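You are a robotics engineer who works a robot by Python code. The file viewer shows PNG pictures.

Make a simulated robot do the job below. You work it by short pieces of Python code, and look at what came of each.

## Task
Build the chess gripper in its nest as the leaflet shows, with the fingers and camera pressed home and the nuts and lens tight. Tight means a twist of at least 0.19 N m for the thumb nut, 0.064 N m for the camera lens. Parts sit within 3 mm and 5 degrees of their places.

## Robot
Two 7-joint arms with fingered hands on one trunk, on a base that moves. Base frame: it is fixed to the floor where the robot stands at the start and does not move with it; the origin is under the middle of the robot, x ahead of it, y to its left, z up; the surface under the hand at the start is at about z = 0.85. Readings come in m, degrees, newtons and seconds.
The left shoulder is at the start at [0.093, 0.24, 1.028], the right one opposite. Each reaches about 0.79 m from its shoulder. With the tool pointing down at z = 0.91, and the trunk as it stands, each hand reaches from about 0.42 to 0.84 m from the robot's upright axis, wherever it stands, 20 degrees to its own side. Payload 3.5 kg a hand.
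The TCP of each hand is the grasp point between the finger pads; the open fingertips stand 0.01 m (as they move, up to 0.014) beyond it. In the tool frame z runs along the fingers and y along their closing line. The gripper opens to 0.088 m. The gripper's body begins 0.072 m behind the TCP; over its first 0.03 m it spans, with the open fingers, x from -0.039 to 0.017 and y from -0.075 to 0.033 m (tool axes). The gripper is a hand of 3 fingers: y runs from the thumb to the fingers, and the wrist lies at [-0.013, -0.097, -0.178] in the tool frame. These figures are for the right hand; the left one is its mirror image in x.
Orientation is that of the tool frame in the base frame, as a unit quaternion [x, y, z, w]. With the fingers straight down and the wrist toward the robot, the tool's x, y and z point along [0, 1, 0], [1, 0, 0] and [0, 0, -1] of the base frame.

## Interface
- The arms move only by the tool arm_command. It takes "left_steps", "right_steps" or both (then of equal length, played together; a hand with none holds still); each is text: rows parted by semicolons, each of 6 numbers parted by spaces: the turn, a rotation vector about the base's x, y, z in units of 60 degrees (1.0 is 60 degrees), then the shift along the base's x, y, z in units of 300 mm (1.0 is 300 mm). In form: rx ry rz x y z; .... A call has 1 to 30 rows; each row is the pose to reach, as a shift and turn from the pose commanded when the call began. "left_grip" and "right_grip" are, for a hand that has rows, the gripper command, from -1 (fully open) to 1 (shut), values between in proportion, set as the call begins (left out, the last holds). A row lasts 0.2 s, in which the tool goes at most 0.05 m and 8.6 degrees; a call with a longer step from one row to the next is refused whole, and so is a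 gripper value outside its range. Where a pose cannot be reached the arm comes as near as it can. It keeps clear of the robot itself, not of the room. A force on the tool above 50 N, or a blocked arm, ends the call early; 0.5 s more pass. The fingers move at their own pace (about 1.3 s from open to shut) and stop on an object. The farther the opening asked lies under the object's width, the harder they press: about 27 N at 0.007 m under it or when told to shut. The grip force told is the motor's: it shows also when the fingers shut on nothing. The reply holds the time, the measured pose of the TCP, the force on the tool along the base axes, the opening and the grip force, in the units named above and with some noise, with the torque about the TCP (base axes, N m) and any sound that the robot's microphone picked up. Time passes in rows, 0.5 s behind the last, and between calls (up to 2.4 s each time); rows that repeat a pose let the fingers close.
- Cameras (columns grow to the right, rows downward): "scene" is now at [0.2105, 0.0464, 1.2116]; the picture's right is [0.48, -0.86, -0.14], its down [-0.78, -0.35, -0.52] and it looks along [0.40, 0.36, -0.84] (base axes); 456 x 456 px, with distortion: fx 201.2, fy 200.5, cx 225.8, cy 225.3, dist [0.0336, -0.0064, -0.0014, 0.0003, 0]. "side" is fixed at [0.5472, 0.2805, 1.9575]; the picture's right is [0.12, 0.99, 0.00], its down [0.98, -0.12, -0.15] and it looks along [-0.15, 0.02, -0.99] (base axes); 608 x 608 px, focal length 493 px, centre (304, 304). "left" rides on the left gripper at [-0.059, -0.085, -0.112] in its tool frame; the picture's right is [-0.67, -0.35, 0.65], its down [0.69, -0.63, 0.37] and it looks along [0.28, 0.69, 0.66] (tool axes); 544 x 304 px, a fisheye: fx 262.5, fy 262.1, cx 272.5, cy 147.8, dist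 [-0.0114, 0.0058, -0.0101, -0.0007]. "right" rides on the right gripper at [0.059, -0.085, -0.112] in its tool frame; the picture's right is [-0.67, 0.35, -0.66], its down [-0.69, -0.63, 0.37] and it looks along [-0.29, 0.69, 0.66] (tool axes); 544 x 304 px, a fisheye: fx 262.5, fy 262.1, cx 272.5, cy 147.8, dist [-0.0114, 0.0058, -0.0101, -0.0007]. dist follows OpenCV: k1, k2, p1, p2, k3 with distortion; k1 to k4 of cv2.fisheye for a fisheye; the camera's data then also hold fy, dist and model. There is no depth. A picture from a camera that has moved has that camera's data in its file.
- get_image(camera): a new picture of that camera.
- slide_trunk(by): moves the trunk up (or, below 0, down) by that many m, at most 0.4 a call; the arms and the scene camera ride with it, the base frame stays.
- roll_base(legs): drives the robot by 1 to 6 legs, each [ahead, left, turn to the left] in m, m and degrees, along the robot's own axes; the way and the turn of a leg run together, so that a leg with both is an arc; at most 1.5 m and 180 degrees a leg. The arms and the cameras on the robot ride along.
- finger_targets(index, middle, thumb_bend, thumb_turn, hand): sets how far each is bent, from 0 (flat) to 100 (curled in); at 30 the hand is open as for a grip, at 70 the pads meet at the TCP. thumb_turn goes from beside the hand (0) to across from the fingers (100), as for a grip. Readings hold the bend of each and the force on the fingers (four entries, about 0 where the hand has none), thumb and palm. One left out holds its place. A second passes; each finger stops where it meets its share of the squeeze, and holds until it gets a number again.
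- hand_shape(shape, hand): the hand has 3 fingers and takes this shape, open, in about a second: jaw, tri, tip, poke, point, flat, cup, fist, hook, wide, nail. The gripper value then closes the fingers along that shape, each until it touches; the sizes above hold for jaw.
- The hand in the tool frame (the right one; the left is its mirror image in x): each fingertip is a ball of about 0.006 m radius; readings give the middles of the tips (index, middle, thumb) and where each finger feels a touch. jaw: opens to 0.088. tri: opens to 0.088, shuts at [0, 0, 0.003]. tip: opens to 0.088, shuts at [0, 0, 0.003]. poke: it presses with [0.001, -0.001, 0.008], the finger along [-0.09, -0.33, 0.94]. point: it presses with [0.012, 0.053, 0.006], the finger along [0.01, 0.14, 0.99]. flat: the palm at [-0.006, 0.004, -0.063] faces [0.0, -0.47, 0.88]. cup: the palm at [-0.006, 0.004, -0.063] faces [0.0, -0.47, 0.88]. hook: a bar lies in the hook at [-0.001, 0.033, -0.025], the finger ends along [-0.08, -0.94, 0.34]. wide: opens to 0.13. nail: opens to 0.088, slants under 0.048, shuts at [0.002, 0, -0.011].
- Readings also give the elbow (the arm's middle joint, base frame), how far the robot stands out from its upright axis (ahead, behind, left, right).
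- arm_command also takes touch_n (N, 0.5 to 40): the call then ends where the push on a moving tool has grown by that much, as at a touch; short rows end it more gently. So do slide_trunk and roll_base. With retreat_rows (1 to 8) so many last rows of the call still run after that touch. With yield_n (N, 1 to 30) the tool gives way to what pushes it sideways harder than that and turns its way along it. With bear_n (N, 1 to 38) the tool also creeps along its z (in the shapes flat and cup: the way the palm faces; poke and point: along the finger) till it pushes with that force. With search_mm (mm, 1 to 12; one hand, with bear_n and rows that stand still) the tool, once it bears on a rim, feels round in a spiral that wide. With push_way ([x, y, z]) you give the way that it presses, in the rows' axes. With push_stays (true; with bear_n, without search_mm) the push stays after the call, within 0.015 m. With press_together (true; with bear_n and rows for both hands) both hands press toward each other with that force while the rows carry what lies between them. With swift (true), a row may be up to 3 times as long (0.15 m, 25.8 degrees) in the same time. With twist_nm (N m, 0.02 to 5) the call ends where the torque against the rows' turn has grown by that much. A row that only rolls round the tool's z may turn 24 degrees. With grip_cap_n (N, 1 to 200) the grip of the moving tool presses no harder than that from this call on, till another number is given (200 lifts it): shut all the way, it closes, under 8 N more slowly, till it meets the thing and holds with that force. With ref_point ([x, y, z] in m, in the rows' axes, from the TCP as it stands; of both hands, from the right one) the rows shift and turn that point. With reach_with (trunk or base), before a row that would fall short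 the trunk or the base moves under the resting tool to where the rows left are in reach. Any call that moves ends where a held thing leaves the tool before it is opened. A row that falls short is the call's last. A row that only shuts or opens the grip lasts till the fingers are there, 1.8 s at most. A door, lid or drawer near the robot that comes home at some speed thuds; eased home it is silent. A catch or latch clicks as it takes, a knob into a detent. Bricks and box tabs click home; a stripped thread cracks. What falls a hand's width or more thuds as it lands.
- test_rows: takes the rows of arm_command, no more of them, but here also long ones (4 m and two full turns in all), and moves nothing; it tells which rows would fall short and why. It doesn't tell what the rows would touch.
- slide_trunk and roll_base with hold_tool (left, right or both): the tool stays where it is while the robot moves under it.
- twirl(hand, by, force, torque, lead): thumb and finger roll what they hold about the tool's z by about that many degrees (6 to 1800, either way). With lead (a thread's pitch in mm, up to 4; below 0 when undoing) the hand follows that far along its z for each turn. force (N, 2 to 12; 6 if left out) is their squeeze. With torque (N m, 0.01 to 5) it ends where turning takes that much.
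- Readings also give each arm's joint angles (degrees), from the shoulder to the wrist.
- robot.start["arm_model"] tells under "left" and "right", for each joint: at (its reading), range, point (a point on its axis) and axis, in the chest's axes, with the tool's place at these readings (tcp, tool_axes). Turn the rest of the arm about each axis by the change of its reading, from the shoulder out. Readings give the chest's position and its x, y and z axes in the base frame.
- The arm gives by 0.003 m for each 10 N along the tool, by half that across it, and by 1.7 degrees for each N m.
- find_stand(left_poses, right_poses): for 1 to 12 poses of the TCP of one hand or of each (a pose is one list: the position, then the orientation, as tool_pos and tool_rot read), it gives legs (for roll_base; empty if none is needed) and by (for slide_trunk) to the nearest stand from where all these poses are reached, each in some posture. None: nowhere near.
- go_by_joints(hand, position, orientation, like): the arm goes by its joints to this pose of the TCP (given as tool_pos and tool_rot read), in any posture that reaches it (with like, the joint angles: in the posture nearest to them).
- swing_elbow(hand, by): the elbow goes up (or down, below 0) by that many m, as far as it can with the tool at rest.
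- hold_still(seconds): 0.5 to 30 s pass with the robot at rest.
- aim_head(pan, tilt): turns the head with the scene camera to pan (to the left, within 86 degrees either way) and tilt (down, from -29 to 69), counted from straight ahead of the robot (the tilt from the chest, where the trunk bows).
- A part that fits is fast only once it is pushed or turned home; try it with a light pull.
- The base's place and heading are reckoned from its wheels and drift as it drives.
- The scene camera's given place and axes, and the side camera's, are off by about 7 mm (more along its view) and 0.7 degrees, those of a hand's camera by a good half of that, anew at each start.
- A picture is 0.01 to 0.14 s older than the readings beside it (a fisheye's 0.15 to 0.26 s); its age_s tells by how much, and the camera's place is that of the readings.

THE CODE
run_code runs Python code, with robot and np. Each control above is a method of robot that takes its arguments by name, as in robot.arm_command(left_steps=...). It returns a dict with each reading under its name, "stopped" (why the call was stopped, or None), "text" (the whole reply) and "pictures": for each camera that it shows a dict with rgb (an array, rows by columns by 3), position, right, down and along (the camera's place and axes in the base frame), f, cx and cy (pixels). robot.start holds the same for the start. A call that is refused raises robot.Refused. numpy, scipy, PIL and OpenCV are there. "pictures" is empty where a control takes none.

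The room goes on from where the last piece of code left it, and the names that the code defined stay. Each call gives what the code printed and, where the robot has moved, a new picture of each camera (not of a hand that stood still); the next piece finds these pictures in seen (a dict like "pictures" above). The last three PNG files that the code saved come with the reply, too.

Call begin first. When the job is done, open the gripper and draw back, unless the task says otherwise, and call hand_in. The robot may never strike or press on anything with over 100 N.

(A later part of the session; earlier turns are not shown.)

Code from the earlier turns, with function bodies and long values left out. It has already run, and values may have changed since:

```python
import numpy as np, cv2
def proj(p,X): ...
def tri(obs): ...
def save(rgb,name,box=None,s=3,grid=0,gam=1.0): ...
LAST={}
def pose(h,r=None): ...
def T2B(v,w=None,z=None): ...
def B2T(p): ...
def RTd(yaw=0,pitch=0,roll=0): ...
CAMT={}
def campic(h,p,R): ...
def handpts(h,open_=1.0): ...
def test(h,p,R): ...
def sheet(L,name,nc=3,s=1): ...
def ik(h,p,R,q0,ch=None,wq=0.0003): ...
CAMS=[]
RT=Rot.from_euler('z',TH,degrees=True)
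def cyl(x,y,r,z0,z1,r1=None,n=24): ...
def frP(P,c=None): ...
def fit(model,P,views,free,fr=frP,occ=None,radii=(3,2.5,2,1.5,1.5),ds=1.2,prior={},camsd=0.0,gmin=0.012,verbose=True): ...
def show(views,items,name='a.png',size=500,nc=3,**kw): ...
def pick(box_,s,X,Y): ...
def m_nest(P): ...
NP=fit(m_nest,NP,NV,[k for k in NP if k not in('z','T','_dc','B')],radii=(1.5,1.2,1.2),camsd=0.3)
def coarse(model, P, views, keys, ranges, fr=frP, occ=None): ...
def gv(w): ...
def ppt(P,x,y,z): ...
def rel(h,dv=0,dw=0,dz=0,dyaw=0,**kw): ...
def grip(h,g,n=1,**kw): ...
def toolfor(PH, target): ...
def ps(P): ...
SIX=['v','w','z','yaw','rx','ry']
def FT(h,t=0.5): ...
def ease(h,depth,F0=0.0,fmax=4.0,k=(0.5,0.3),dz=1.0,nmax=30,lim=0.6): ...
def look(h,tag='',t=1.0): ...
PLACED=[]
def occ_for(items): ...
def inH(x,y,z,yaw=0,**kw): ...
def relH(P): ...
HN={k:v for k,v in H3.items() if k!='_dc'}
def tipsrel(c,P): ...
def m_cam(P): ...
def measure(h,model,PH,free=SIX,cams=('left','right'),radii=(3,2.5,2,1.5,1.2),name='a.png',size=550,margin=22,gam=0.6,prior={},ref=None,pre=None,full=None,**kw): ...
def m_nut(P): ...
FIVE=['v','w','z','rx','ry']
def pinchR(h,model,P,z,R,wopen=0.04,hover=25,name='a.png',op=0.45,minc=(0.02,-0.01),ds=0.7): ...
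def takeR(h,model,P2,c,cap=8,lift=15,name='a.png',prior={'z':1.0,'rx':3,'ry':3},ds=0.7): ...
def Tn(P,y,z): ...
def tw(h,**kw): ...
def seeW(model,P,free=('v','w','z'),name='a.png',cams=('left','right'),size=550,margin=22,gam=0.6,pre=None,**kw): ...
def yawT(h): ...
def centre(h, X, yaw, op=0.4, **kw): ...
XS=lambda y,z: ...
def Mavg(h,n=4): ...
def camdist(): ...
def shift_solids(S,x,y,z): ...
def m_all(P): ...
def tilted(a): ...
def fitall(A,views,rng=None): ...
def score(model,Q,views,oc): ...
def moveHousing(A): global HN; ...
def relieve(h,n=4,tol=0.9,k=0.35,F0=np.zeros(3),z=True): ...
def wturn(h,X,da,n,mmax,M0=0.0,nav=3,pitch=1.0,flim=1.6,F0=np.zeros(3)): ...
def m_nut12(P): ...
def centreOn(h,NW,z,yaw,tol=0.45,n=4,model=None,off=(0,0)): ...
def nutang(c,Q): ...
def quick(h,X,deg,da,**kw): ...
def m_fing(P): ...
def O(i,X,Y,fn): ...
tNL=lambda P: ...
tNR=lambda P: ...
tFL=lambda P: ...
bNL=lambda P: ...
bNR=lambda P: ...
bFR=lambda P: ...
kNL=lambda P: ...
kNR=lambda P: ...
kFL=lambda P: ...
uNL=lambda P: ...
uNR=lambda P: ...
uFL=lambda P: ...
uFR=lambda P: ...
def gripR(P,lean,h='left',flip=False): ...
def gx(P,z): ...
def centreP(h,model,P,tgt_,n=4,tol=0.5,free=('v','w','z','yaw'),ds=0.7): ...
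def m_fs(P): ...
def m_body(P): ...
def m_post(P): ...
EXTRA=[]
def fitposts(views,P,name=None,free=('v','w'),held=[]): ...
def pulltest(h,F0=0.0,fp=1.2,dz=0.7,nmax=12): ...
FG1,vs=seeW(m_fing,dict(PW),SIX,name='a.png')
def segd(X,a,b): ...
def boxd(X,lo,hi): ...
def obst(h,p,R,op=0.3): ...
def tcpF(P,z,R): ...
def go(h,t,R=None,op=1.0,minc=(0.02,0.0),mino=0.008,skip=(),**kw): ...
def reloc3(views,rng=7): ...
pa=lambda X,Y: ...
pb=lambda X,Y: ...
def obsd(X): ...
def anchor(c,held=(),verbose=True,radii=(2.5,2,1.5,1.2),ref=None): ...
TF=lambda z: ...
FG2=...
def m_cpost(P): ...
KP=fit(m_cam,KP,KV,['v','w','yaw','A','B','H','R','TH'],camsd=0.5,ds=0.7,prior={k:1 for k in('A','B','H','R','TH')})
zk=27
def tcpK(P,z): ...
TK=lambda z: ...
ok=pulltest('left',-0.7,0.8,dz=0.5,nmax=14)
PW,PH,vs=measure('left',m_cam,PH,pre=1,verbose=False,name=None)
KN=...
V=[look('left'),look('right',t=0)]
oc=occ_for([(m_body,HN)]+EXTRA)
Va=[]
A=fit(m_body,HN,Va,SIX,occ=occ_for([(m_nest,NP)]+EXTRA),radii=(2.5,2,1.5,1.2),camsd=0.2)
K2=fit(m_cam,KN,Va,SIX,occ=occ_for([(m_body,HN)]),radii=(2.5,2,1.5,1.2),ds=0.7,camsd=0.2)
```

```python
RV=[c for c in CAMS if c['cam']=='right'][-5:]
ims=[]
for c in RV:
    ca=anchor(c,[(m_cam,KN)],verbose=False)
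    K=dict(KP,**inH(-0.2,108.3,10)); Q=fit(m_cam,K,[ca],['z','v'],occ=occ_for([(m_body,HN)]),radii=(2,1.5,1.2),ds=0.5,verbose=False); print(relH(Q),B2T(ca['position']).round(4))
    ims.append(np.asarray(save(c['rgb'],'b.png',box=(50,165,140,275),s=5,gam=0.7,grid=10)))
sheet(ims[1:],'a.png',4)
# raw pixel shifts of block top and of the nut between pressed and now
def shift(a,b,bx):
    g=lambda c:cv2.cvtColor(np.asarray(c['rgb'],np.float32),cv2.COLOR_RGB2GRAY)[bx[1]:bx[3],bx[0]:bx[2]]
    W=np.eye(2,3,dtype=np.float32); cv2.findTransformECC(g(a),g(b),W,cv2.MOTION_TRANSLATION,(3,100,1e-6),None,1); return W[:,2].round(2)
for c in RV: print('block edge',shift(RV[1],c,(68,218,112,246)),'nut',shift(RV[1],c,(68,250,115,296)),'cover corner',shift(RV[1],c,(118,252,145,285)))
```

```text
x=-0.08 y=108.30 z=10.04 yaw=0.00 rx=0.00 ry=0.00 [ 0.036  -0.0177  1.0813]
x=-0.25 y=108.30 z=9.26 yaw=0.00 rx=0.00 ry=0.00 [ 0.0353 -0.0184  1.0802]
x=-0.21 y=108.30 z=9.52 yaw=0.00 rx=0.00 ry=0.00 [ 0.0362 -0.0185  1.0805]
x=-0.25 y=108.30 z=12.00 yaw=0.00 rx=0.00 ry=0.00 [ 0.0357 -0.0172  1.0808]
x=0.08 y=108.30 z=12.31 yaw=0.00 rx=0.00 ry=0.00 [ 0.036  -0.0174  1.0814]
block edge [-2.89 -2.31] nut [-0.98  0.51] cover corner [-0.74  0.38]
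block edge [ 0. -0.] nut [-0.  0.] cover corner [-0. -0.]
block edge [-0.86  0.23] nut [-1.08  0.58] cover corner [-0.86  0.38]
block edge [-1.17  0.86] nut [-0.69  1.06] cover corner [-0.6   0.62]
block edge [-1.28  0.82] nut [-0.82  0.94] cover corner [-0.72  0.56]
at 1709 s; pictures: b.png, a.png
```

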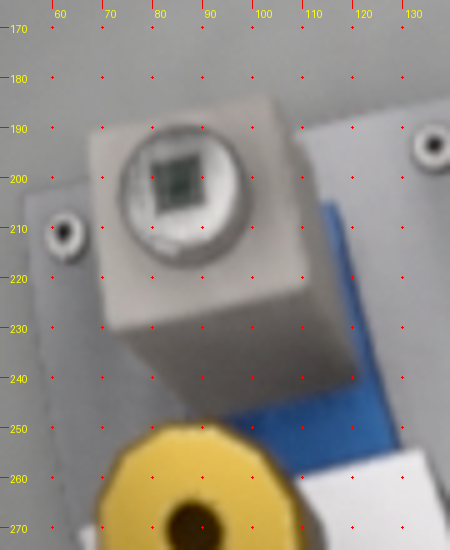

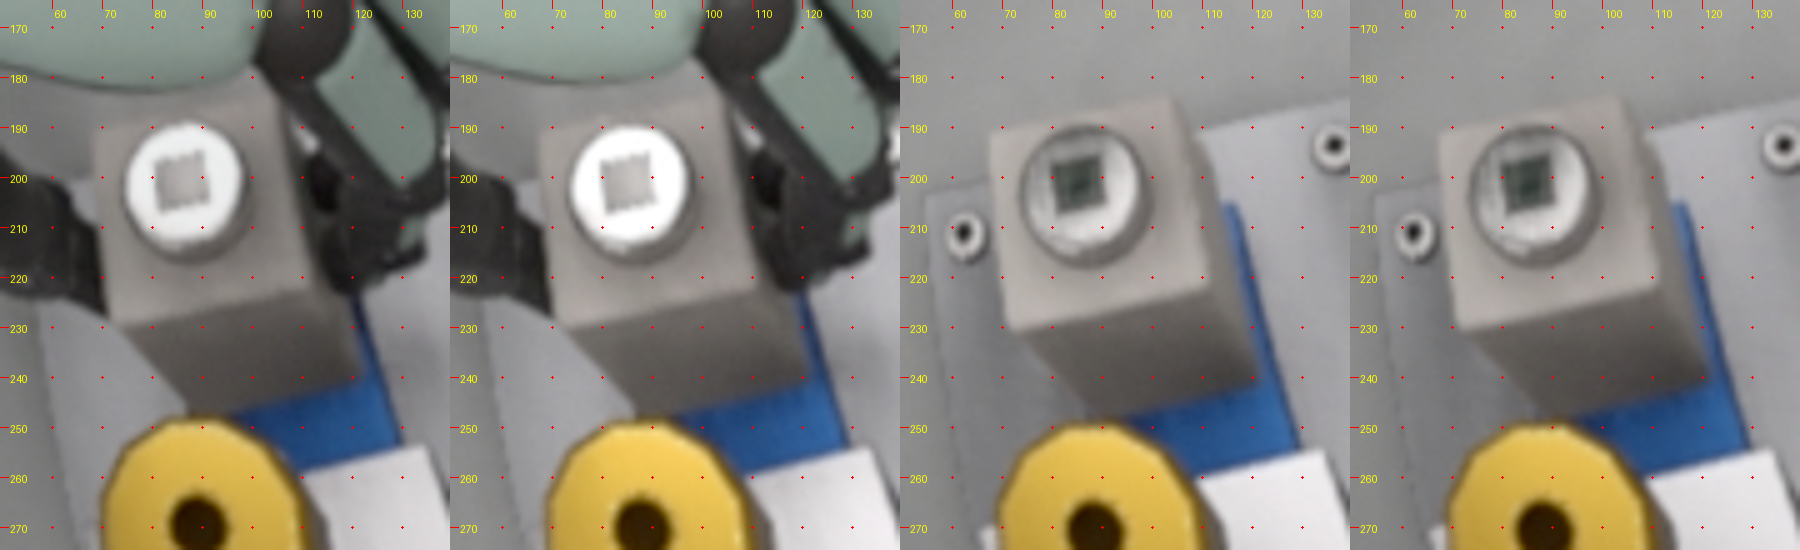

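```python
KN.update(inH(-0.2,108.3,10.0))
R=RTd(0)
go('left',np.array([0.01,0.15,0.95]),R,op=0.55,step=0.015)
go('left',tcpK(KN,zk+38),R,op=0.55,step=0.012)
r=go('left',tcpK(KN,zk),R,op=0.55,step=0.004,touch_n=2); print(r['stopped'])
c=anchor(look('left')); print(tipsrel(c,KN))
grip('left',gv(0.038)); grip('left',1.0,grip_cap_n=10); relieve('left',tol=1.2,n=2)
c=anchor(look('left')); Q=fit(m_cam,KN,[c],['z'],radii=(2,1.5,1.2),ds=0.6); k0=c
F=ease('left',6,F0=0,fmax=7.0,dz=0.8,nmax=10,k=(0.2,0.2))
c=anchor(look('left')); Q=fit(m_cam,KN,[c],['z'],radii=(2,1.5,1.2),ds=0.6)
for i in range(8):
    F,M=FT('left')
    if F[2]<1.5: break
    rel('left',dz=0.9 if F[2]>3.5 else 0.4)
print(F); grip('left',gv(0.05))
rel('left',dz=50,dw=8,step=0.008)
```

```text
None
anchor left [-0.2  0.  -0.1]; [[ 31.6  -4.2  27.8]
 [ 31.1  10.4  27.3]
 [-31.4   0.8  27.4]]
left T [ -0.6  77.2 899.2] F [ 0.  0. -0.] M [-0.01 -0.02 -0.01] w 0.0374 gf 0.0 ff [0.1, 0.1, 0.0, 0.1, 0.0, 0.1] tips [[-4.9, 25.1, 2.7], [9.4, 25.7, 3.4], [0.1, -24.9, 3.0]]
left T [ -0.6  77.1 898.8] F [-0.2 -0.2  0.4] M [-0.02 -0.   -0.01] w 0.028 gf 9.8 ff [5.8, 3.2, 0.0, 0.0, 9.2, 0.0] tips [[-5.2, 19.4, 3.1], [8.4, 20.5, 3.3], [1.0, -20.7, 2.4]]
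anchor left [-0.3 -0.1  0.1]; fit n 420 med px 0.32 inl 0.72 z=868.71(0.07)
0 [ -0.5  77.  898.6] F [-0.5  0.   0.6] M [-0.02 -0.01 -0.04]
1 [ -1.4  76.3 896.8] F [-0.2 -0.7  3.2] M [ 0.   -0.03 -0.02]
2 [ -1.2  76.  896.6] F [-0.4  0.8  3.5] M [ 0.03 -0.02  0.  ]
3 [ -1.4  76.2 896.4] F [ 0.8 -0.3  5.8] M [-0.   -0.02 -0.02]
4 [ -1.4  76.2 896.4] F [ 0.6 -0.3  5.9] M [ 0.   -0.03 -0.01]
5 [ -0.2  76.5 896.5] F [0.1 0.9 8.1] M [0.   0.   0.01]
anchor left [-0.5  0.2 -0.1]; fit n 401 med px 0.32 inl 0.74 z=868.67(0.07)
[-0.3343  0.8703  0.13  ]
left T [  0.4  75.5 898. ] F [ 0.5 -0.2 -0.4] M [-0.01 -0.01  0.03] w 0.0511 gf 0.1 ff [0.0, 0.0, 0.0, 0.1, 0.0, 0.0] tips [[-4.4, 31.2, 3.0], [9.7, 31.6, 2.6], [0.1, -32.2, 3.5]]
at 1738 s; pictures: scene, left, side
```

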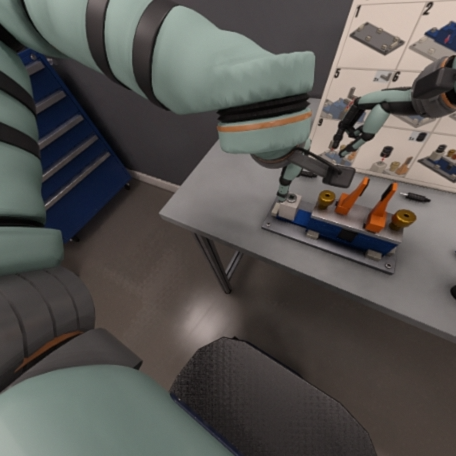

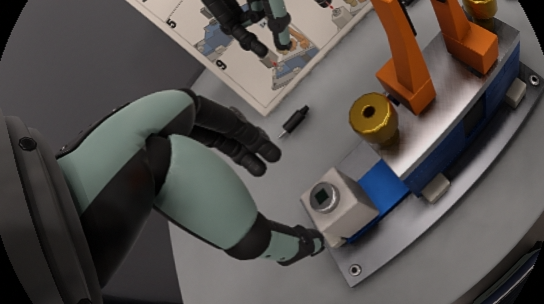

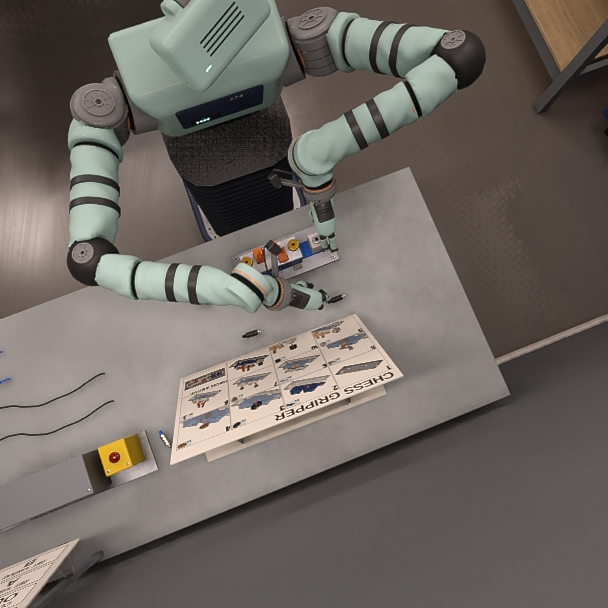

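```python
KN.update(inH(-0.2,108.3,10.4))
go('left',np.array([0.03,0.2,0.96]),RTd(-15),op=0.55,step=0.02); grip('left',gv(0.012))
go('right',np.array([0.12,-0.08,1.0]),RTd(35,0,20),op=0.15,step=0.02)
go('right',np.array([0.04,-0.2,0.98]),RTd(10),op=0.15,step=0.02)
LV=[]
for t,y in [((-0.03,-0.27,0.91),10),((-0.01,-0.24,0.93),-25),((0.0,-0.27,0.91),35),((-0.04,-0.24,0.92),0)]:
    try:
        go('right',np.array(t),RTd(y),op=0.15,step=0.025); LV.append(look('right'))
    except Exception as e: print(t,y,e)
X0=T2B(-0.04,-0.205,0.865); ims=[]; bx=[]
for c in LV:
    u=proj(c,X0)[0].astype(int); b=(u[0]-50,u[1]-50,u[0]+50,u[1]+50); bx.append(b); print(b,B2T(c['position']).round(3))
    ims.append(np.asarray(save(c['rgb'],'b.png',box=b,s=7,gam=0.45,grid=20)))
sheet(ims,'a.png',2)
```

```text
left T [ 29.8 202.1 960.4] F [ 0.4 -0.  -0. ] M [ 0.04 -0.01  0.01] w 0.0107 gf 0.1 ff [0.0, 0.0, 0.1, 0.0, 0.0, 0.0] tips [[-5.0, 11.8, 2.8], [8.7, 11.9, 3.3], [-0.2, -13.2, 2.7]]
(-0.04, -0.24, 0.92) 0 right hand would fall short: row 3 (row 3: joint 4, 5 at its end (1 is at the shoulder); short by 0.008 m and 4.0 degrees; another posture of the arm reaches the last pose; with reach_with the robot looks for a place from which the rows are in reach)
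right fingertips at the last pose, as now bent (base frame): [[0.306, 0.031, 0.917], [0.292, 0.02, 0.959], [0.282, 0.025, 0.918]]
(np.int64(111), np.int64(91), np.int64(211), np.int64(191)) [-0.129 -0.226  1.02 ]
(np.int64(116), np.int64(189), np.int64(216), np.int64(289)) [-0.064 -0.148  1.039]
(np.int64(102), np.int64(74), np.int64(202), np.int64(174)) [-0.108 -0.272  1.02 ]
at 1754 s; pictures: scene, right, left, side, b.png, a.png
```

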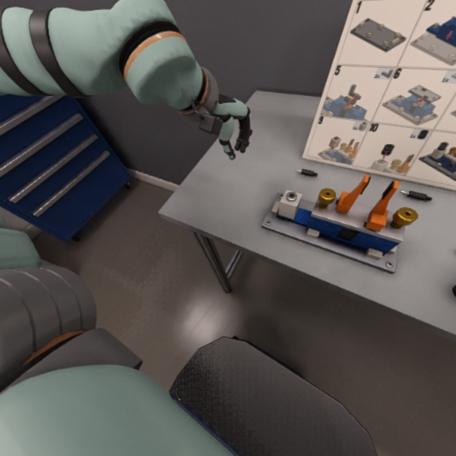

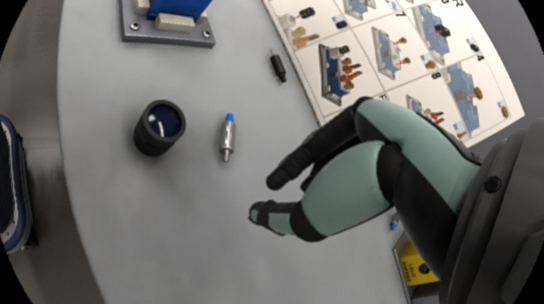

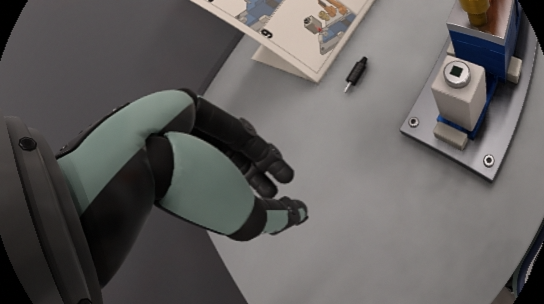

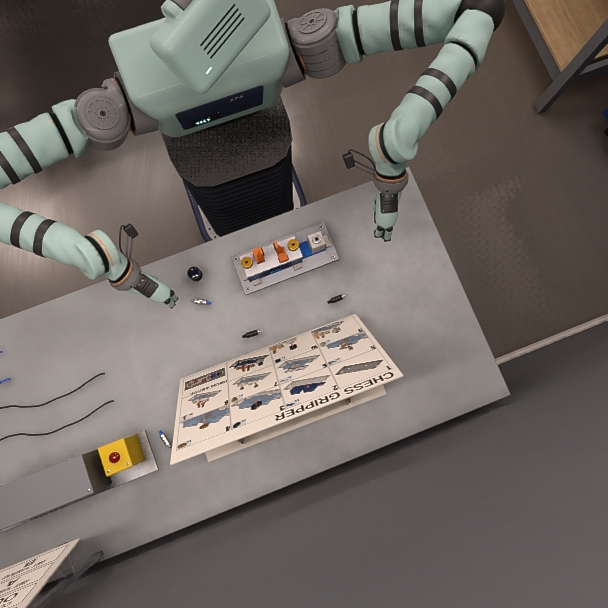

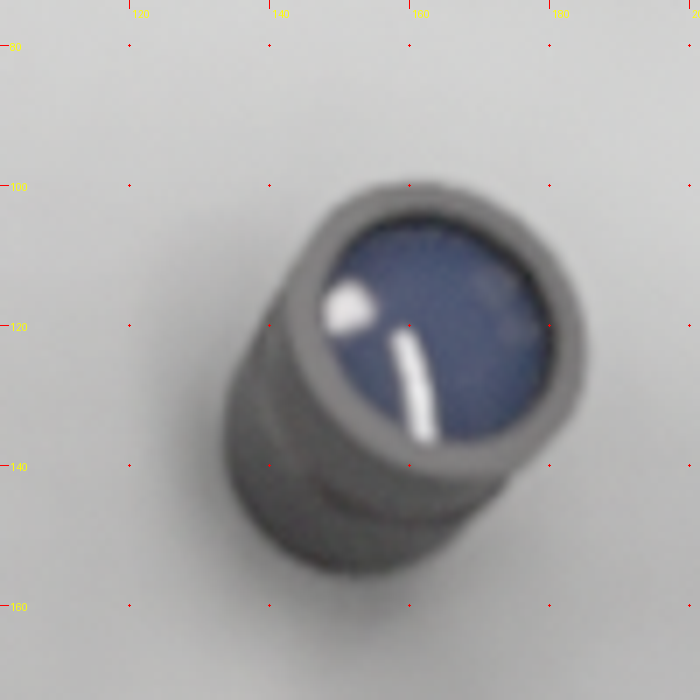

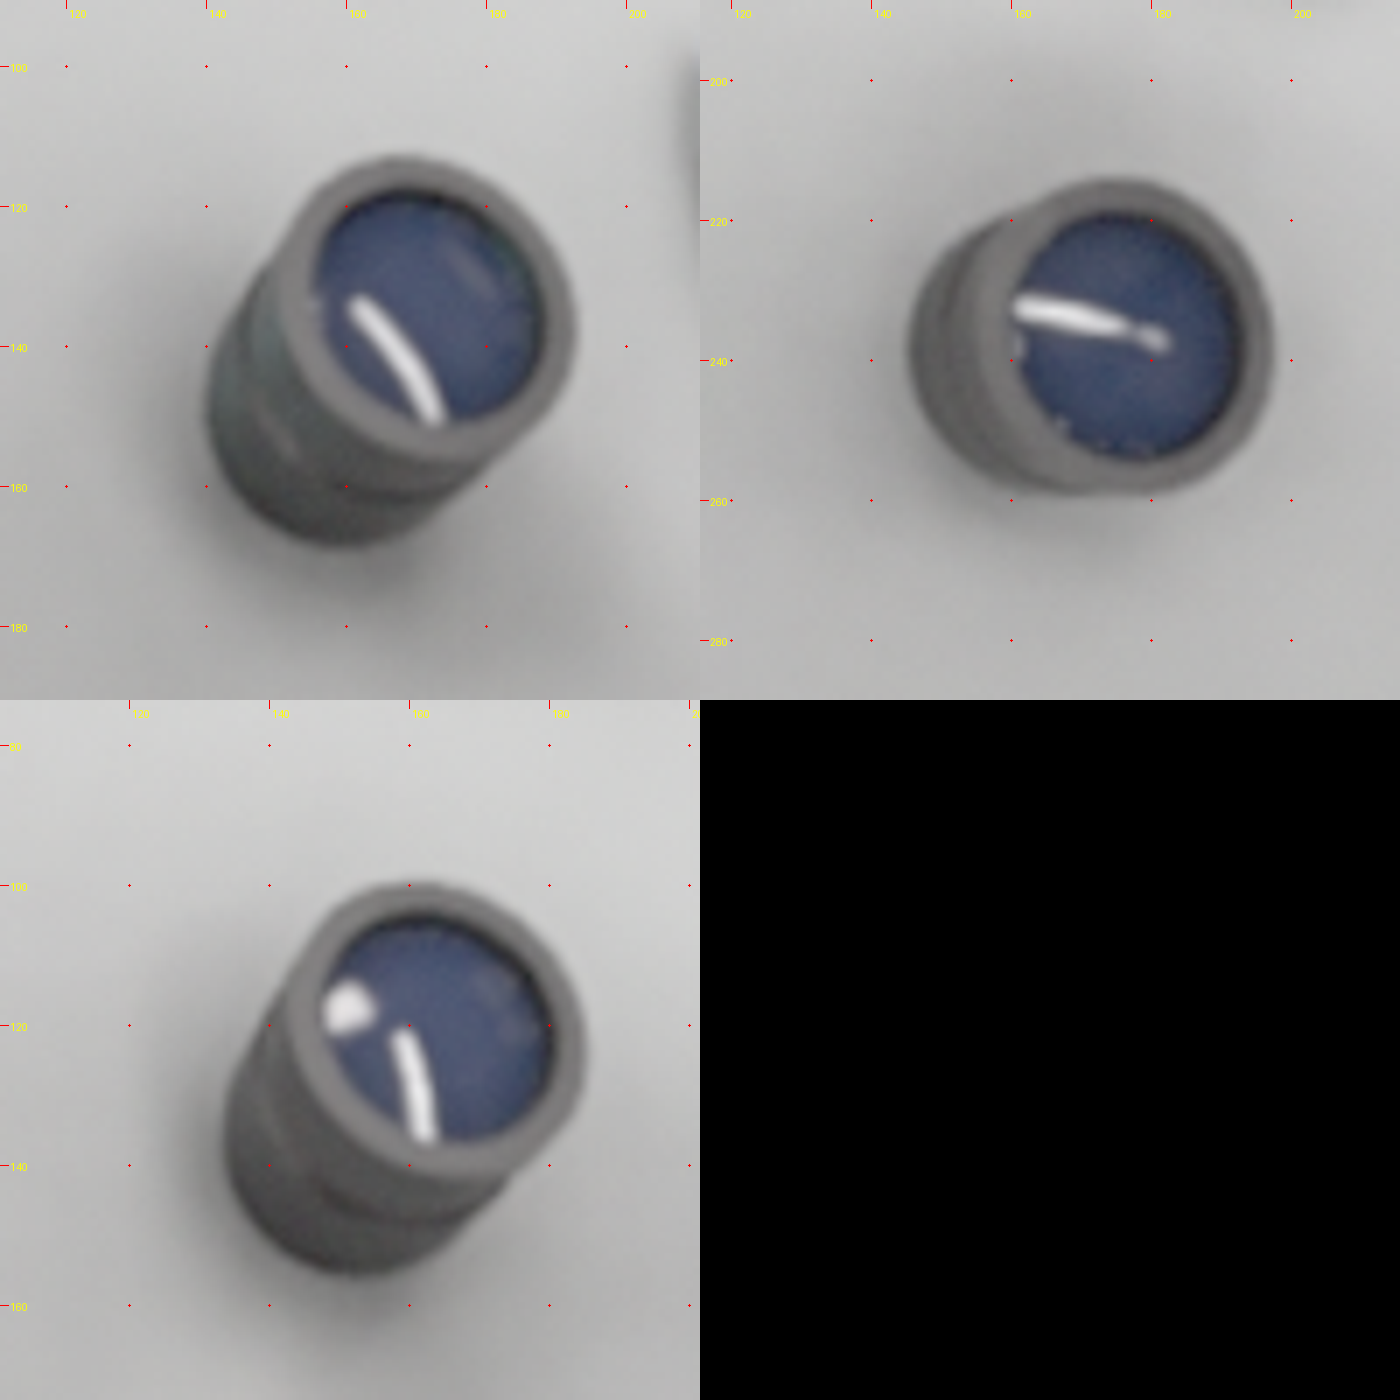

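```python
def m_lens(P): return [cyl(0,0,P['R0'],0,P['h1'],n=32),cyl(0,0,P['R1'],P['h1'],P['h2'],n=32),cyl(0,0,P['R2'],P['h2'],P['H'],n=32),cyl(0,0,P['ri'],P['H'],P['H']+0.25,n=24)]
top,e=tri([(LV[0],pick(bx[0],7,428,308)),(LV[1],pick(bx[1],7,1125-700,336)),(LV[2],pick(bx[2],7,438,1030-700))]); top=B2T(top)*1000; print(top,e)
LN=dict(v=top[0],w=top[1],z=850,yaw=0,rx=0,ry=0,R0=13.8,R1=13,R2=13.8,h1=17,h2=top[2]-853,H=top[2]-850,ri=10.5)
ks=['R0','R1','R2','h1','h2','H','ri']
LN=fit(m_lens,LN,LV,['v','w']+ks,camsd=0.4,ds=0.6,radii=(3,2.5,2,1.5,1.2),prior={k:1.5 for k in ks},gmin=0.006)
show(LV,[(m_lens,LN)],'a.png',size=600,margin=8,gam=0.45); LN.pop('_dc')
for y in(-20,0,20,35): print(y,test('right',T2B(LN['v']/1e3,LN['w']/1e3,0.875),RTd(y))[:60].replace('\n',' '))
for y in(-20,0,20,35):
    t=ppt(HN,0,108.3,10.4+41.3+22+3); print(y,obst('right',T2B(t),RTd(y),0.35),[np.round(q if not isinstance(q,tuple) else q[0]) for q in [ik('right',T2B(t),RTd(y),np.array([124,39,-100,96,-130,76,-110.]))]],ik('right',T2B(t),RTd(y),np.array([124,39,-100,96,-130,76,-110.]))[1:])
```

```text
[ -37.2792 -207.3687  876.441 ] [array([0.7, 0.7]), array([ 0.2, -1. ]), array([-1.3, -0.7])]
fit n 1972 med px 0.09 inl 0.93 v=-37.35(0.26) w=-207.44(0.23) R0=14.78(0.07) R1=15.05(0.04) R2=15.07(0.04) h1=18.16(0.32) h2=27.45(0.21) H=27.44(0.21) ri=11.88(0.03)
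 cam shifts [[0.2, -0.8, -0.2], [0.6, 0.2, 0.3], [-0.8, 0.6, -0.3]]
-20 right hand would fall short: row 4, 5 (row 4: joint 4, 5 at 
0 right hand would fall short: row 3 (row 3: joint 4, 5 at its
20 right hand would fall short: row 2 (row 2: joint 4 at its en
35 every row is in reach right fingertips at the last pose, as 
-20 {'housing': 0.023, 'nuts': 0.022, 'fing0': 0.049, 'fing1': 0.079, 'ybox': 0.528, 'wall': 0.436, 'leaf': 0.161, 'stand': 0.171} [array([ 132.,   19.,  -88.,   95., -135.,  113.,  -96.])] (np.float64(2.640528028093709e-12), np.float64(0.0), np.float64(28.86411268790914))
0 {'housing': 0.029, 'nuts': 0.03, 'fing0': 0.048, 'fing1': 0.078, 'ybox': 0.536, 'wall': 0.437, 'leaf': 0.161, 'stand': 0.172} [array([ 132.,   26.,  -90.,  103., -132.,   96., -102.])] (np.float64(4.6294203435189796e-14), np.float64(0.0), np.float64(31.760043357224703))
20 {'housing': 0.031, 'nuts': 0.031, 'fing0': 0.047, 'fing1': 0.076, 'ybox': 0.536, 'wall': 0.435, 'leaf': 0.16, 'stand': 0.17} [array([ 130.,   32.,  -90.,  108., -129.,   80., -112.])] (np.float64(2.2107102539403598e-15), np.float64(0.0), np.float64(34.69099580961736))
35 {'housing': 0.027, 'nuts': 0.025, 'fing0': 0.037, 'fing1': 0.066, 'ybox': 0.52, 'wall': 0.437, 'leaf': 0.161, 'stand': 0.171} [array([ 129.,   36.,  -91.,  109., -124.,   68., -123.])] (np.float64(5.124196454535767e-14), np.float64(0.0), np.float64(35.10797400626562))
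at 1754 s; pictures: scene, side, a.png
```

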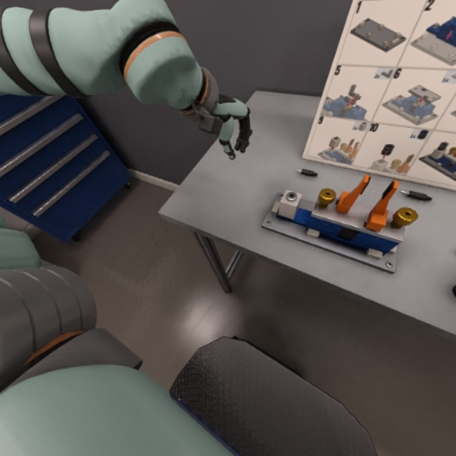

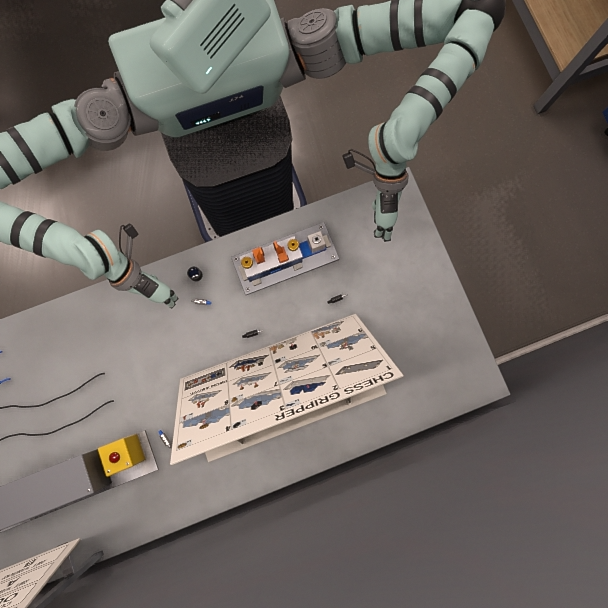

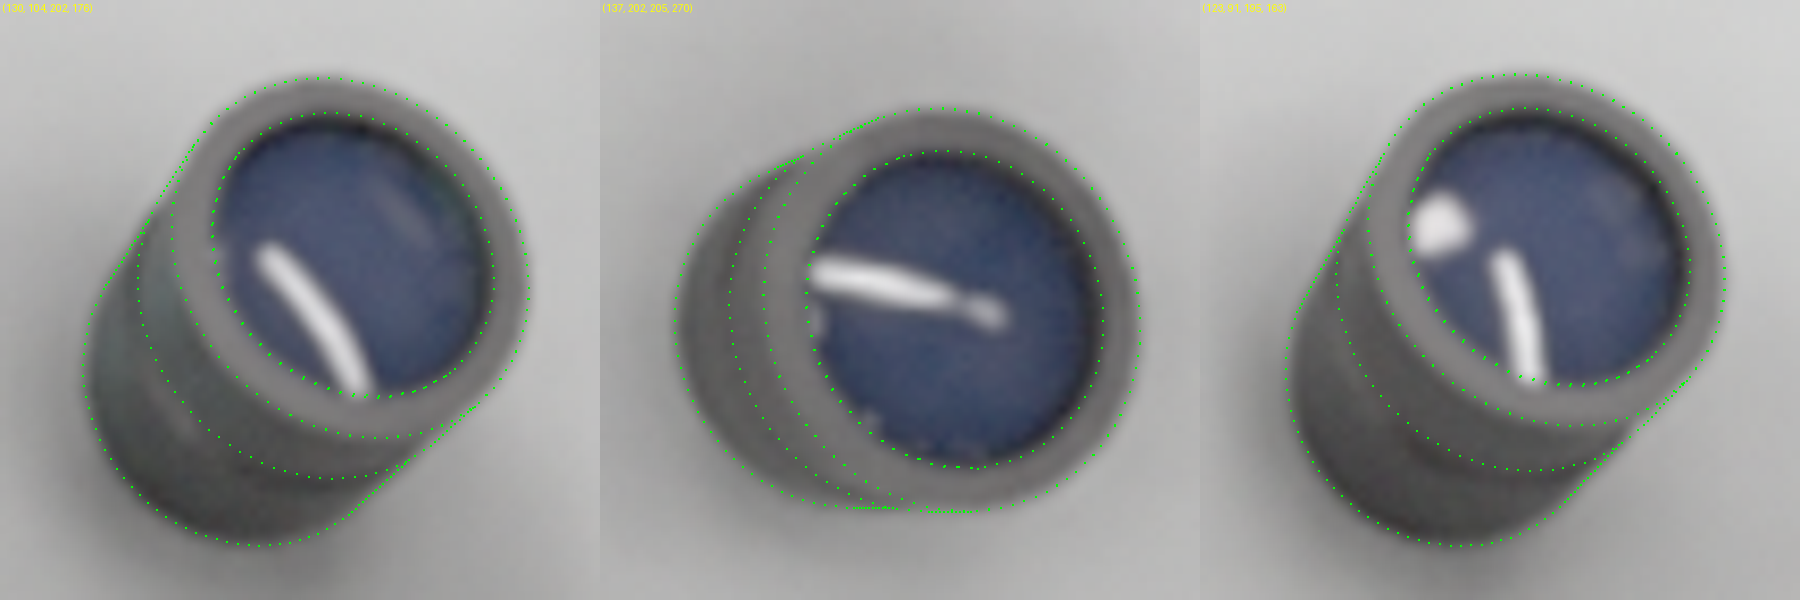

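```python
def m_lens(P): return [cyl(0,0,P['R'],0,P['H'],n=32),cyl(0,0,P['ri'],P['H'],P['H']+0.25,n=24)]
LN=dict(v=LN['v'],w=LN['w'],z=850,yaw=0,rx=0,ry=0,R=14.95,H=27.45,ri=11.88)
go('right',np.array([-0.02,-0.24,0.925]),RTd(35),op=0.15,step=0.015)
P2,c=pinchR('right',m_lens,LN,19.5,RTd(35),wopen=0.046,hover=28,name='b.png',op=0.5)
e=tipsrel(c,P2)[[0,2]].mean(0); print(e)
if np.abs(e[:2]).max()<1.2 and abs(e[2]-19.5)<1.5:
    grip('right',gv(0.036))
    PH=takeR('right',m_lens,P2,c,cap=8,lift=15); print(ps(PH),LAST['right_touch'])
```

```text
fit n 358 med px 0.24 inl 0.87 v=-35.61(0.06) w=-208.07(0.05)
fit n 263 med px 0.21 inl 0.86 v=-36.60(0.27) w=-206.94(0.06) z=850.14(0.27)
tips off [ 0.3  3.2 -0.3] [[23.6, 13.2, 19.2], [-24.3, -19.7, 20.4]]
fit n 250 med px 0.26 inl 0.90 v=-37.08(0.28) w=-208.06(0.06) z=850.49(0.29)
tips off [ 0.   1.4 -0.7] [[23.9, 15.0, 19.6], [-24.0, -17.9, 20.8]]
fit n 238 med px 0.30 inl 0.83 v=-36.59(0.30) w=-207.19(0.07) z=850.53(0.32)
tips off [ 0.3  0.3 -0.5] [[23.6, 16.1, 19.4], [-24.3, -16.8, 20.6]]
[-0.35 -0.35 20.  ]
right T [ -37.1 -207.2  872.3] F [-0.2 -0.4  0.2] M [-0.01 -0.03  0.01] w 0.0357 gf 0.1 ff [0.0, 0.1, 0.1, 0.1, 0.0, 0.0] tips [[-0.5, 23.6, 3.3], [-6.8, -3.7, -38.7], [0.0, -25.0, 1.9]]
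right T [ -37.1 -207.2  872.2] F [ 0.5 -0.2 -0.4] M [-0.04 -0.02  0.02] w 0.0258 gf 8.0 ff [7.7, 0.1, 0.1, 0.0, 7.7, 0.0] tips [[0.4, 17.0, 3.2], [-7.2, -2.8, -46.8], [0.5, -20.1, 1.8]]
right T [ -37.7 -205.8  887.7] F [ 0.1  0.  -0.4] M [0.01 0.03 0.01] w 0.0258 gf 8.6 ff [7.8, 0.0, 0.1, 0.0, 7.7, 0.0] tips [[0.4, 17.0, 3.2], [-6.8, -1.4, -49.1], [0.5, -20.1, 1.8]]
fit n 216 med px 0.19 inl 0.84 v=-1.37(0.39) w=0.73(0.21) z=-20.34(0.43) rx=-0.84(0.35) ry=1.45(0.36)
world v=-38.69 w=-206.35 z=867.86 yaw=0.00 rx=-1.05 ry=0.94 [[14.9, 9.9, 17.7], [-15.8, -11.0, 18.0]]
v=-1.37 w=0.73 z=-20.34 yaw=-34.40 rx=-0.84 ry=1.45 [[0.0004, 0.0139, 0.0038], None, [0.0001, -0.0151, 0.0018]]
at 1769 s; pictures: scene, right, side, b.png, a.png
```

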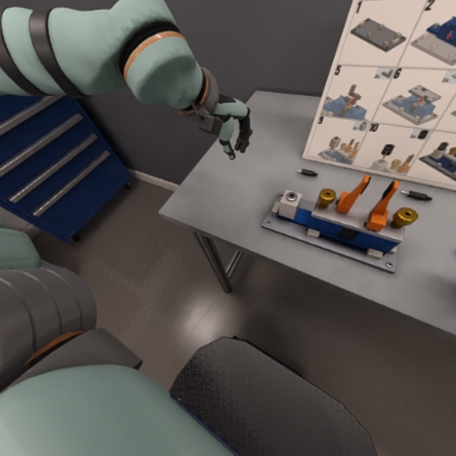

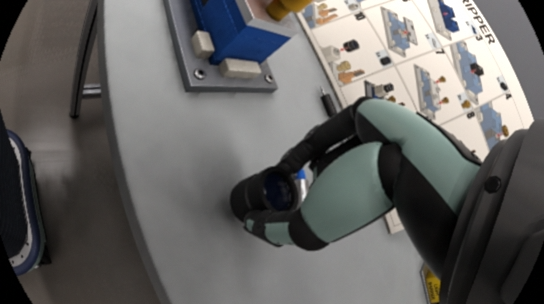

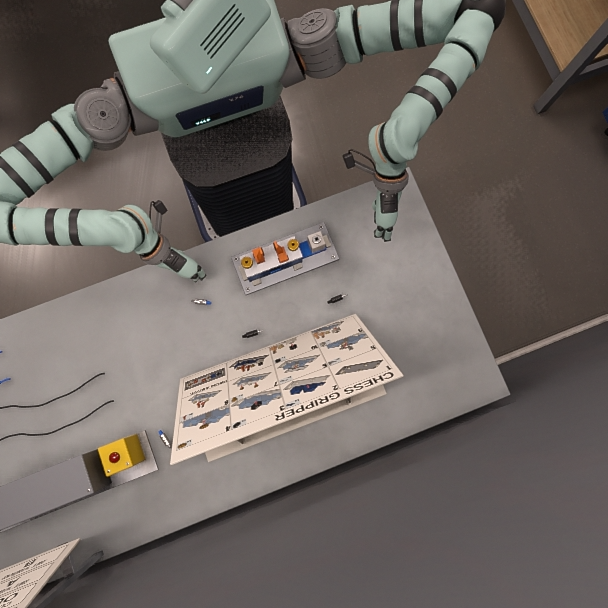

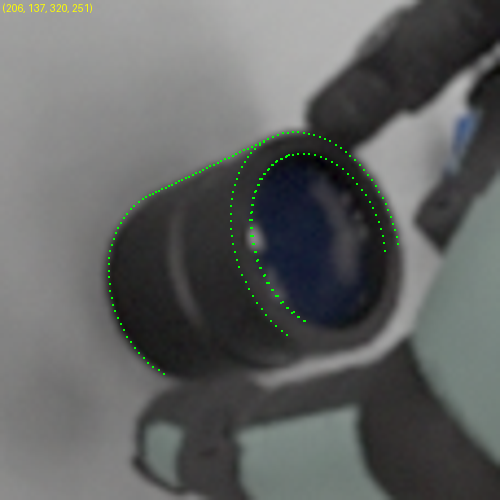

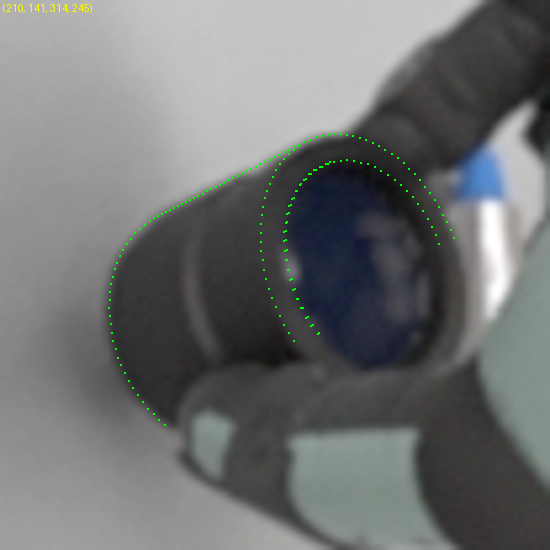

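```python
go('right',np.array([0.0,-0.205,0.96]),RTd(35),op=0.35,step=0.015)
go('right',np.array([0.10,-0.14,1.0]),RTd(25),op=0.35,step=0.02)
go('left',np.array([0.055,0.225,0.945]),RTd(-20),op=0.15,step=0.02)
go('right',np.array([0.10,0.07,1.0]),RTd(22),op=0.35,step=0.02)
ZB=10.4+47.8
def TL(z,yaw): 
    T=inH(-0.2,108.3,z); T['yaw']=yaw; return T
p,R=toolfor(PH,TL(ZB+16,22+PH['yaw'])); print(B2T(p))
go('right',B2T(p)+[0.0,0,0.025],R,op=0.35,step=0.015); print(camdist())
go('right',B2T(p),R,op=0.35,step=0.008); print(camdist(),B2T(LAST['right_elbow']))
def m_body2(P): return m_body(P)+shift_solids(m_cam(KP),-0.2,108.3,10.4)
def anchor(c,held=(),verbose=True,radii=(2.5,2,1.5,1.2),ref=None):
    oc=occ_for([(m_nest,NP),(m_fing,FG1),(m_fing,FG2)]+list(held))
    P=coarse(m_body2,HN,[c],['v','w'],[np.arange(-4,4.1,1.0)]*2,occ=oc)
    P=fit(m_body2,P,[c],['v','w','z'],occ=oc,radii=radii,prior={'v':1,'w':1,'z':1},verbose=False,ds=1.2)
    d=np.array([P[k]-HN[k] for k in('v','w','z')])
    if verbose: print('anchor',c['cam'],d.round(1),end='; ')
    s=RT.apply(d*1e-3); return dict(c,position=c['position']-s,tp=c['tp']-s)
PW,PH,vs=measure('right',m_lens,PH,free=FIVE,pre=2,name=None,gmin=0.006)
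show(vs,[(m_lens,PW),(m_body2,HN,frP,occ_for([(m_lens,PW),(m_nest,NP),(m_fing,FG1)]))],'a.png',size=800,margin=45,gam=0.55)
```

```text
[-0.0002  0.0753  0.9529]
0.12539492807087557
0.12178376080258409 [-0.0672 -0.2607  1.1479]
anchor left [-0.5 -0.7  0.3]; anchor right [-1.3 -0.8  0.7]; fit n 226 med px 0.25 inl 0.83 v=-0.05(0.13) w=74.80(0.14) z=931.92(0.19) rx=-0.24(0.41) ry=-1.39(0.35)
 in housing: x=0.93 y=107.44 z=73.65 yaw=-12.86 rx=-0.24 ry=-1.39
 in hand: v=-0.99 w=0.46 z=-20.17 yaw=-34.39 rx=-0.86 ry=0.52
at 1781 s; pictures: scene, right, left, side, a.png
```

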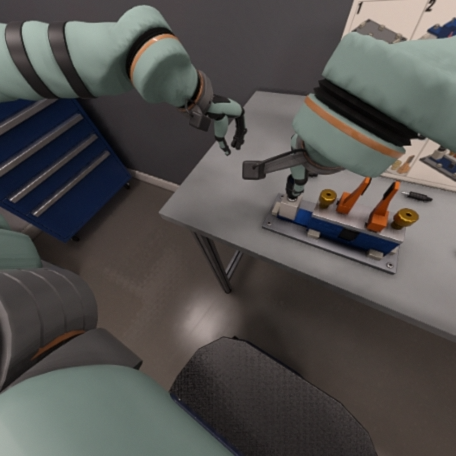

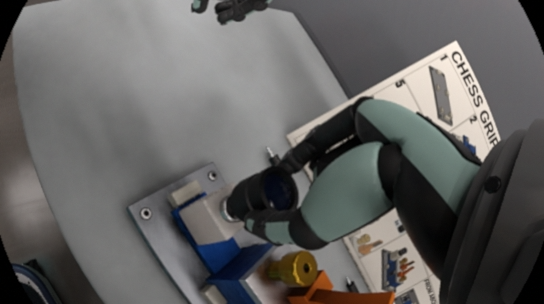

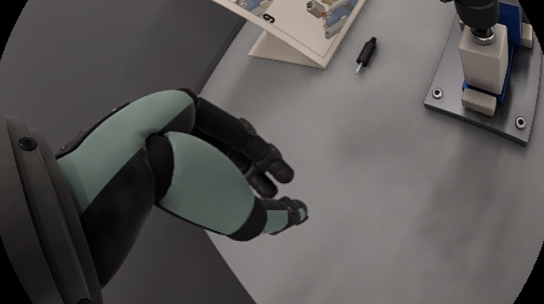

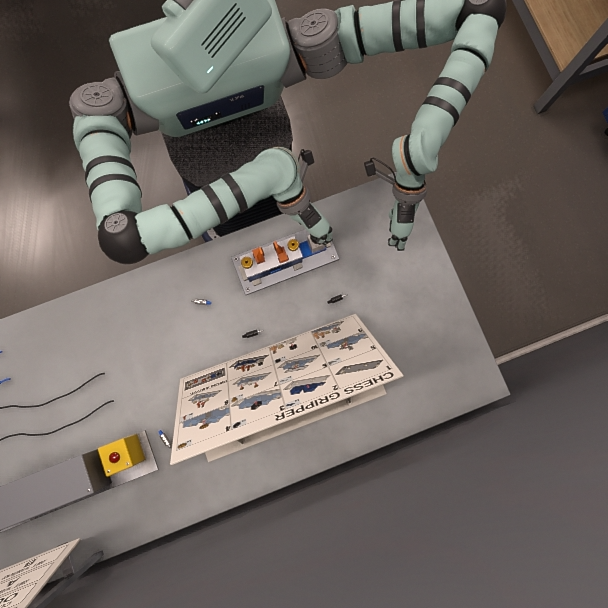

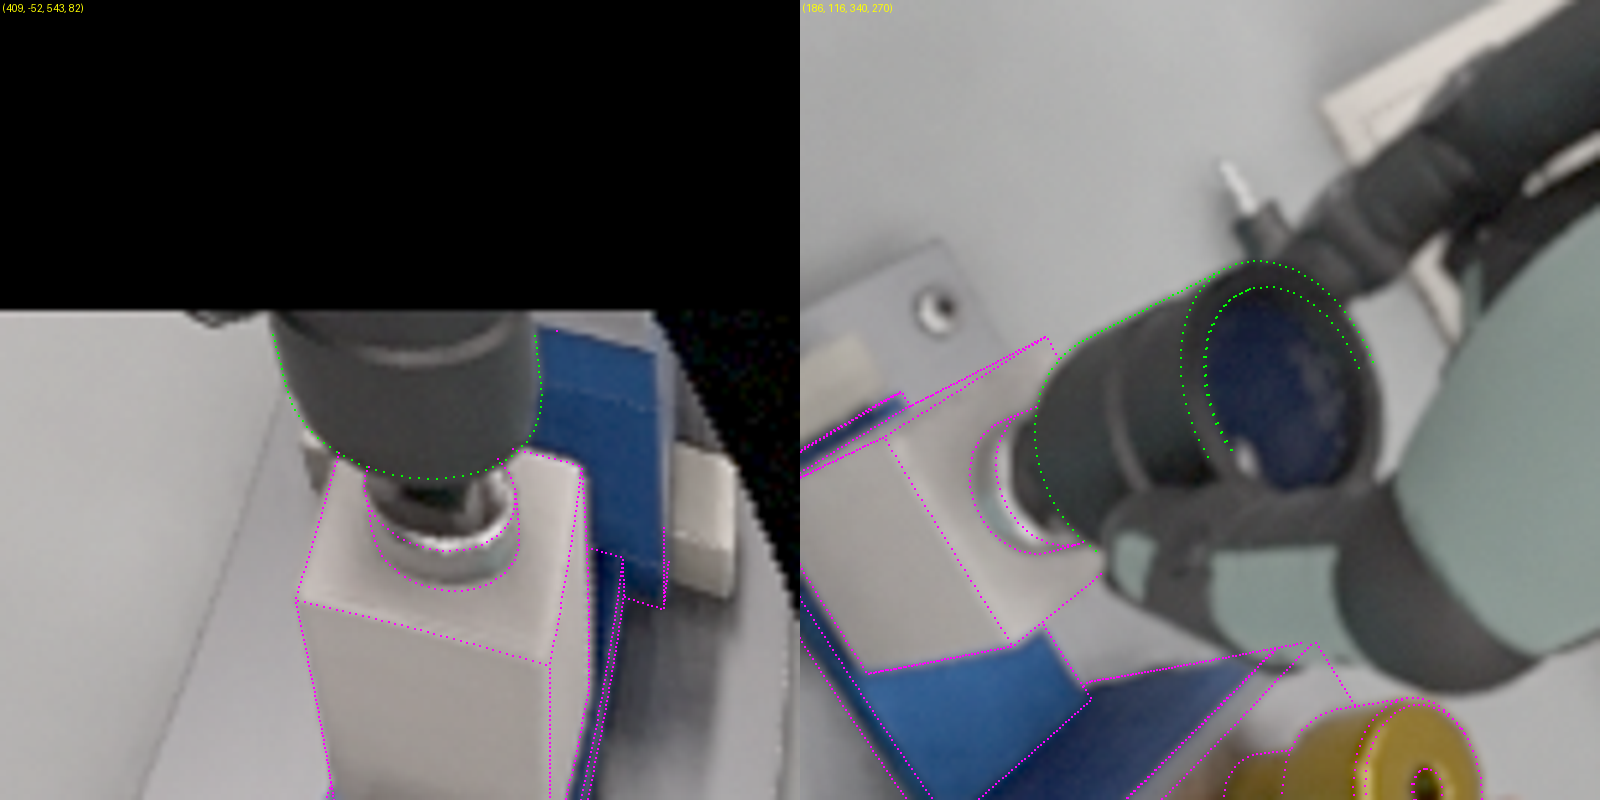

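```python
pr,Rr=pose('right'); cr=pr+Rr.apply(CAMT['right'][0]); best=[]
for t,Rl in[((0.05,0.185,0.94),RTd(-30,0,-15)),((0.05,0.17,0.935),RTd(-25,0,-25)),((0.06,0.17,0.93),RTd(-35,0,-20)),((0.04,0.16,0.925),RTd(-20,0,-30)),((0.07,0.16,0.92),RTd(-30,0,-30))]:
    pl=T2B(np.array(t)); cc=campic('left',pl,Rl); HL=handpts('left',0.15); XL=pl+Rl.apply(HL[:,:3]); HR=handpts('right',0.35); XR=pr+Rr.apply(HR[:,:3])
    dd=(np.linalg.norm(XL[:,None]-XR[None],axis=2)-HL[:,3][:,None]-HR[:,3][None]).min()
    print(t,B2T(cc['position']).round(3),proj(cc,[T2B(ppt(HN,0,108,60))]).round(0).tolist(),'hands %.3f'%dd,test('left',pl,Rl)[:22])
go('left',np.array([0.05,0.17,0.935]),RTd(-25,0,-25),op=0.15,step=0.015); print(camdist())
PW,PH,vs=measure('right',m_lens,PH,free=FIVE,pre=2,name=None,gmin=0.006)
K3=fit(m_cam,KN,vs,['v','w','z'],occ=occ_for([(m_lens,PW),(m_body,HN)]),radii=(2,1.5,1.2),ds=0.6); K3.pop('_dc'); print(relH(K3))
show(vs,[(m_lens,PW),(m_body2,HN,frP,occ_for([(m_lens,PW),(m_nest,NP),(m_fing,FG1)]))],'a.png',size=800,margin=35,gam=0.55)
```

```text
(0.05, 0.185, 0.94) [-0.037  0.205  1.064] [[428.0, 96.0]] hands 0.064 every row is in reach

(0.05, 0.17, 0.935) [-0.029  0.202  1.061] [[427.0, 135.0]] hands 0.060 every row is in reach

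(0.06, 0.17, 0.93) [-0.019  0.206  1.055] [[425.0, 108.0]] hands 0.060 left hand would fall s
(0.04, 0.16, 0.925) [-0.038  0.195  1.051] [[416.0, 146.0]] hands 0.054 every row is in reach

(0.07, 0.16, 0.92) [-0.001  0.208  1.046] [[441.0, 141.0]] hands 0.071 left hand would fall s
0.13136258235019485
anchor left [-2.  -1.   1.6]; anchor right [-1.7 -0.7  0.9]; fit n 427 med px 0.24 inl 0.84 v=-0.17(0.10) w=74.91(0.11) z=931.82(0.08) rx=0.20(0.25) ry=-1.09(0.23)
 in housing: x=0.81 y=107.55 z=73.54 yaw=-12.91 rx=0.20 ry=-1.09
 in hand: v=-1.43 w=0.83 z=-19.97 yaw=-34.40 rx=-0.43 ry=0.82
fit n 1004 med px 0.28 inl 0.79 v=-1.17(0.04) w=75.66(0.05) z=868.49(0.09)
x=-0.19 y=108.30 z=10.22 yaw=0.00 rx=0.00 ry=0.00
at 1783 s; pictures: scene, left, side, a.png
```

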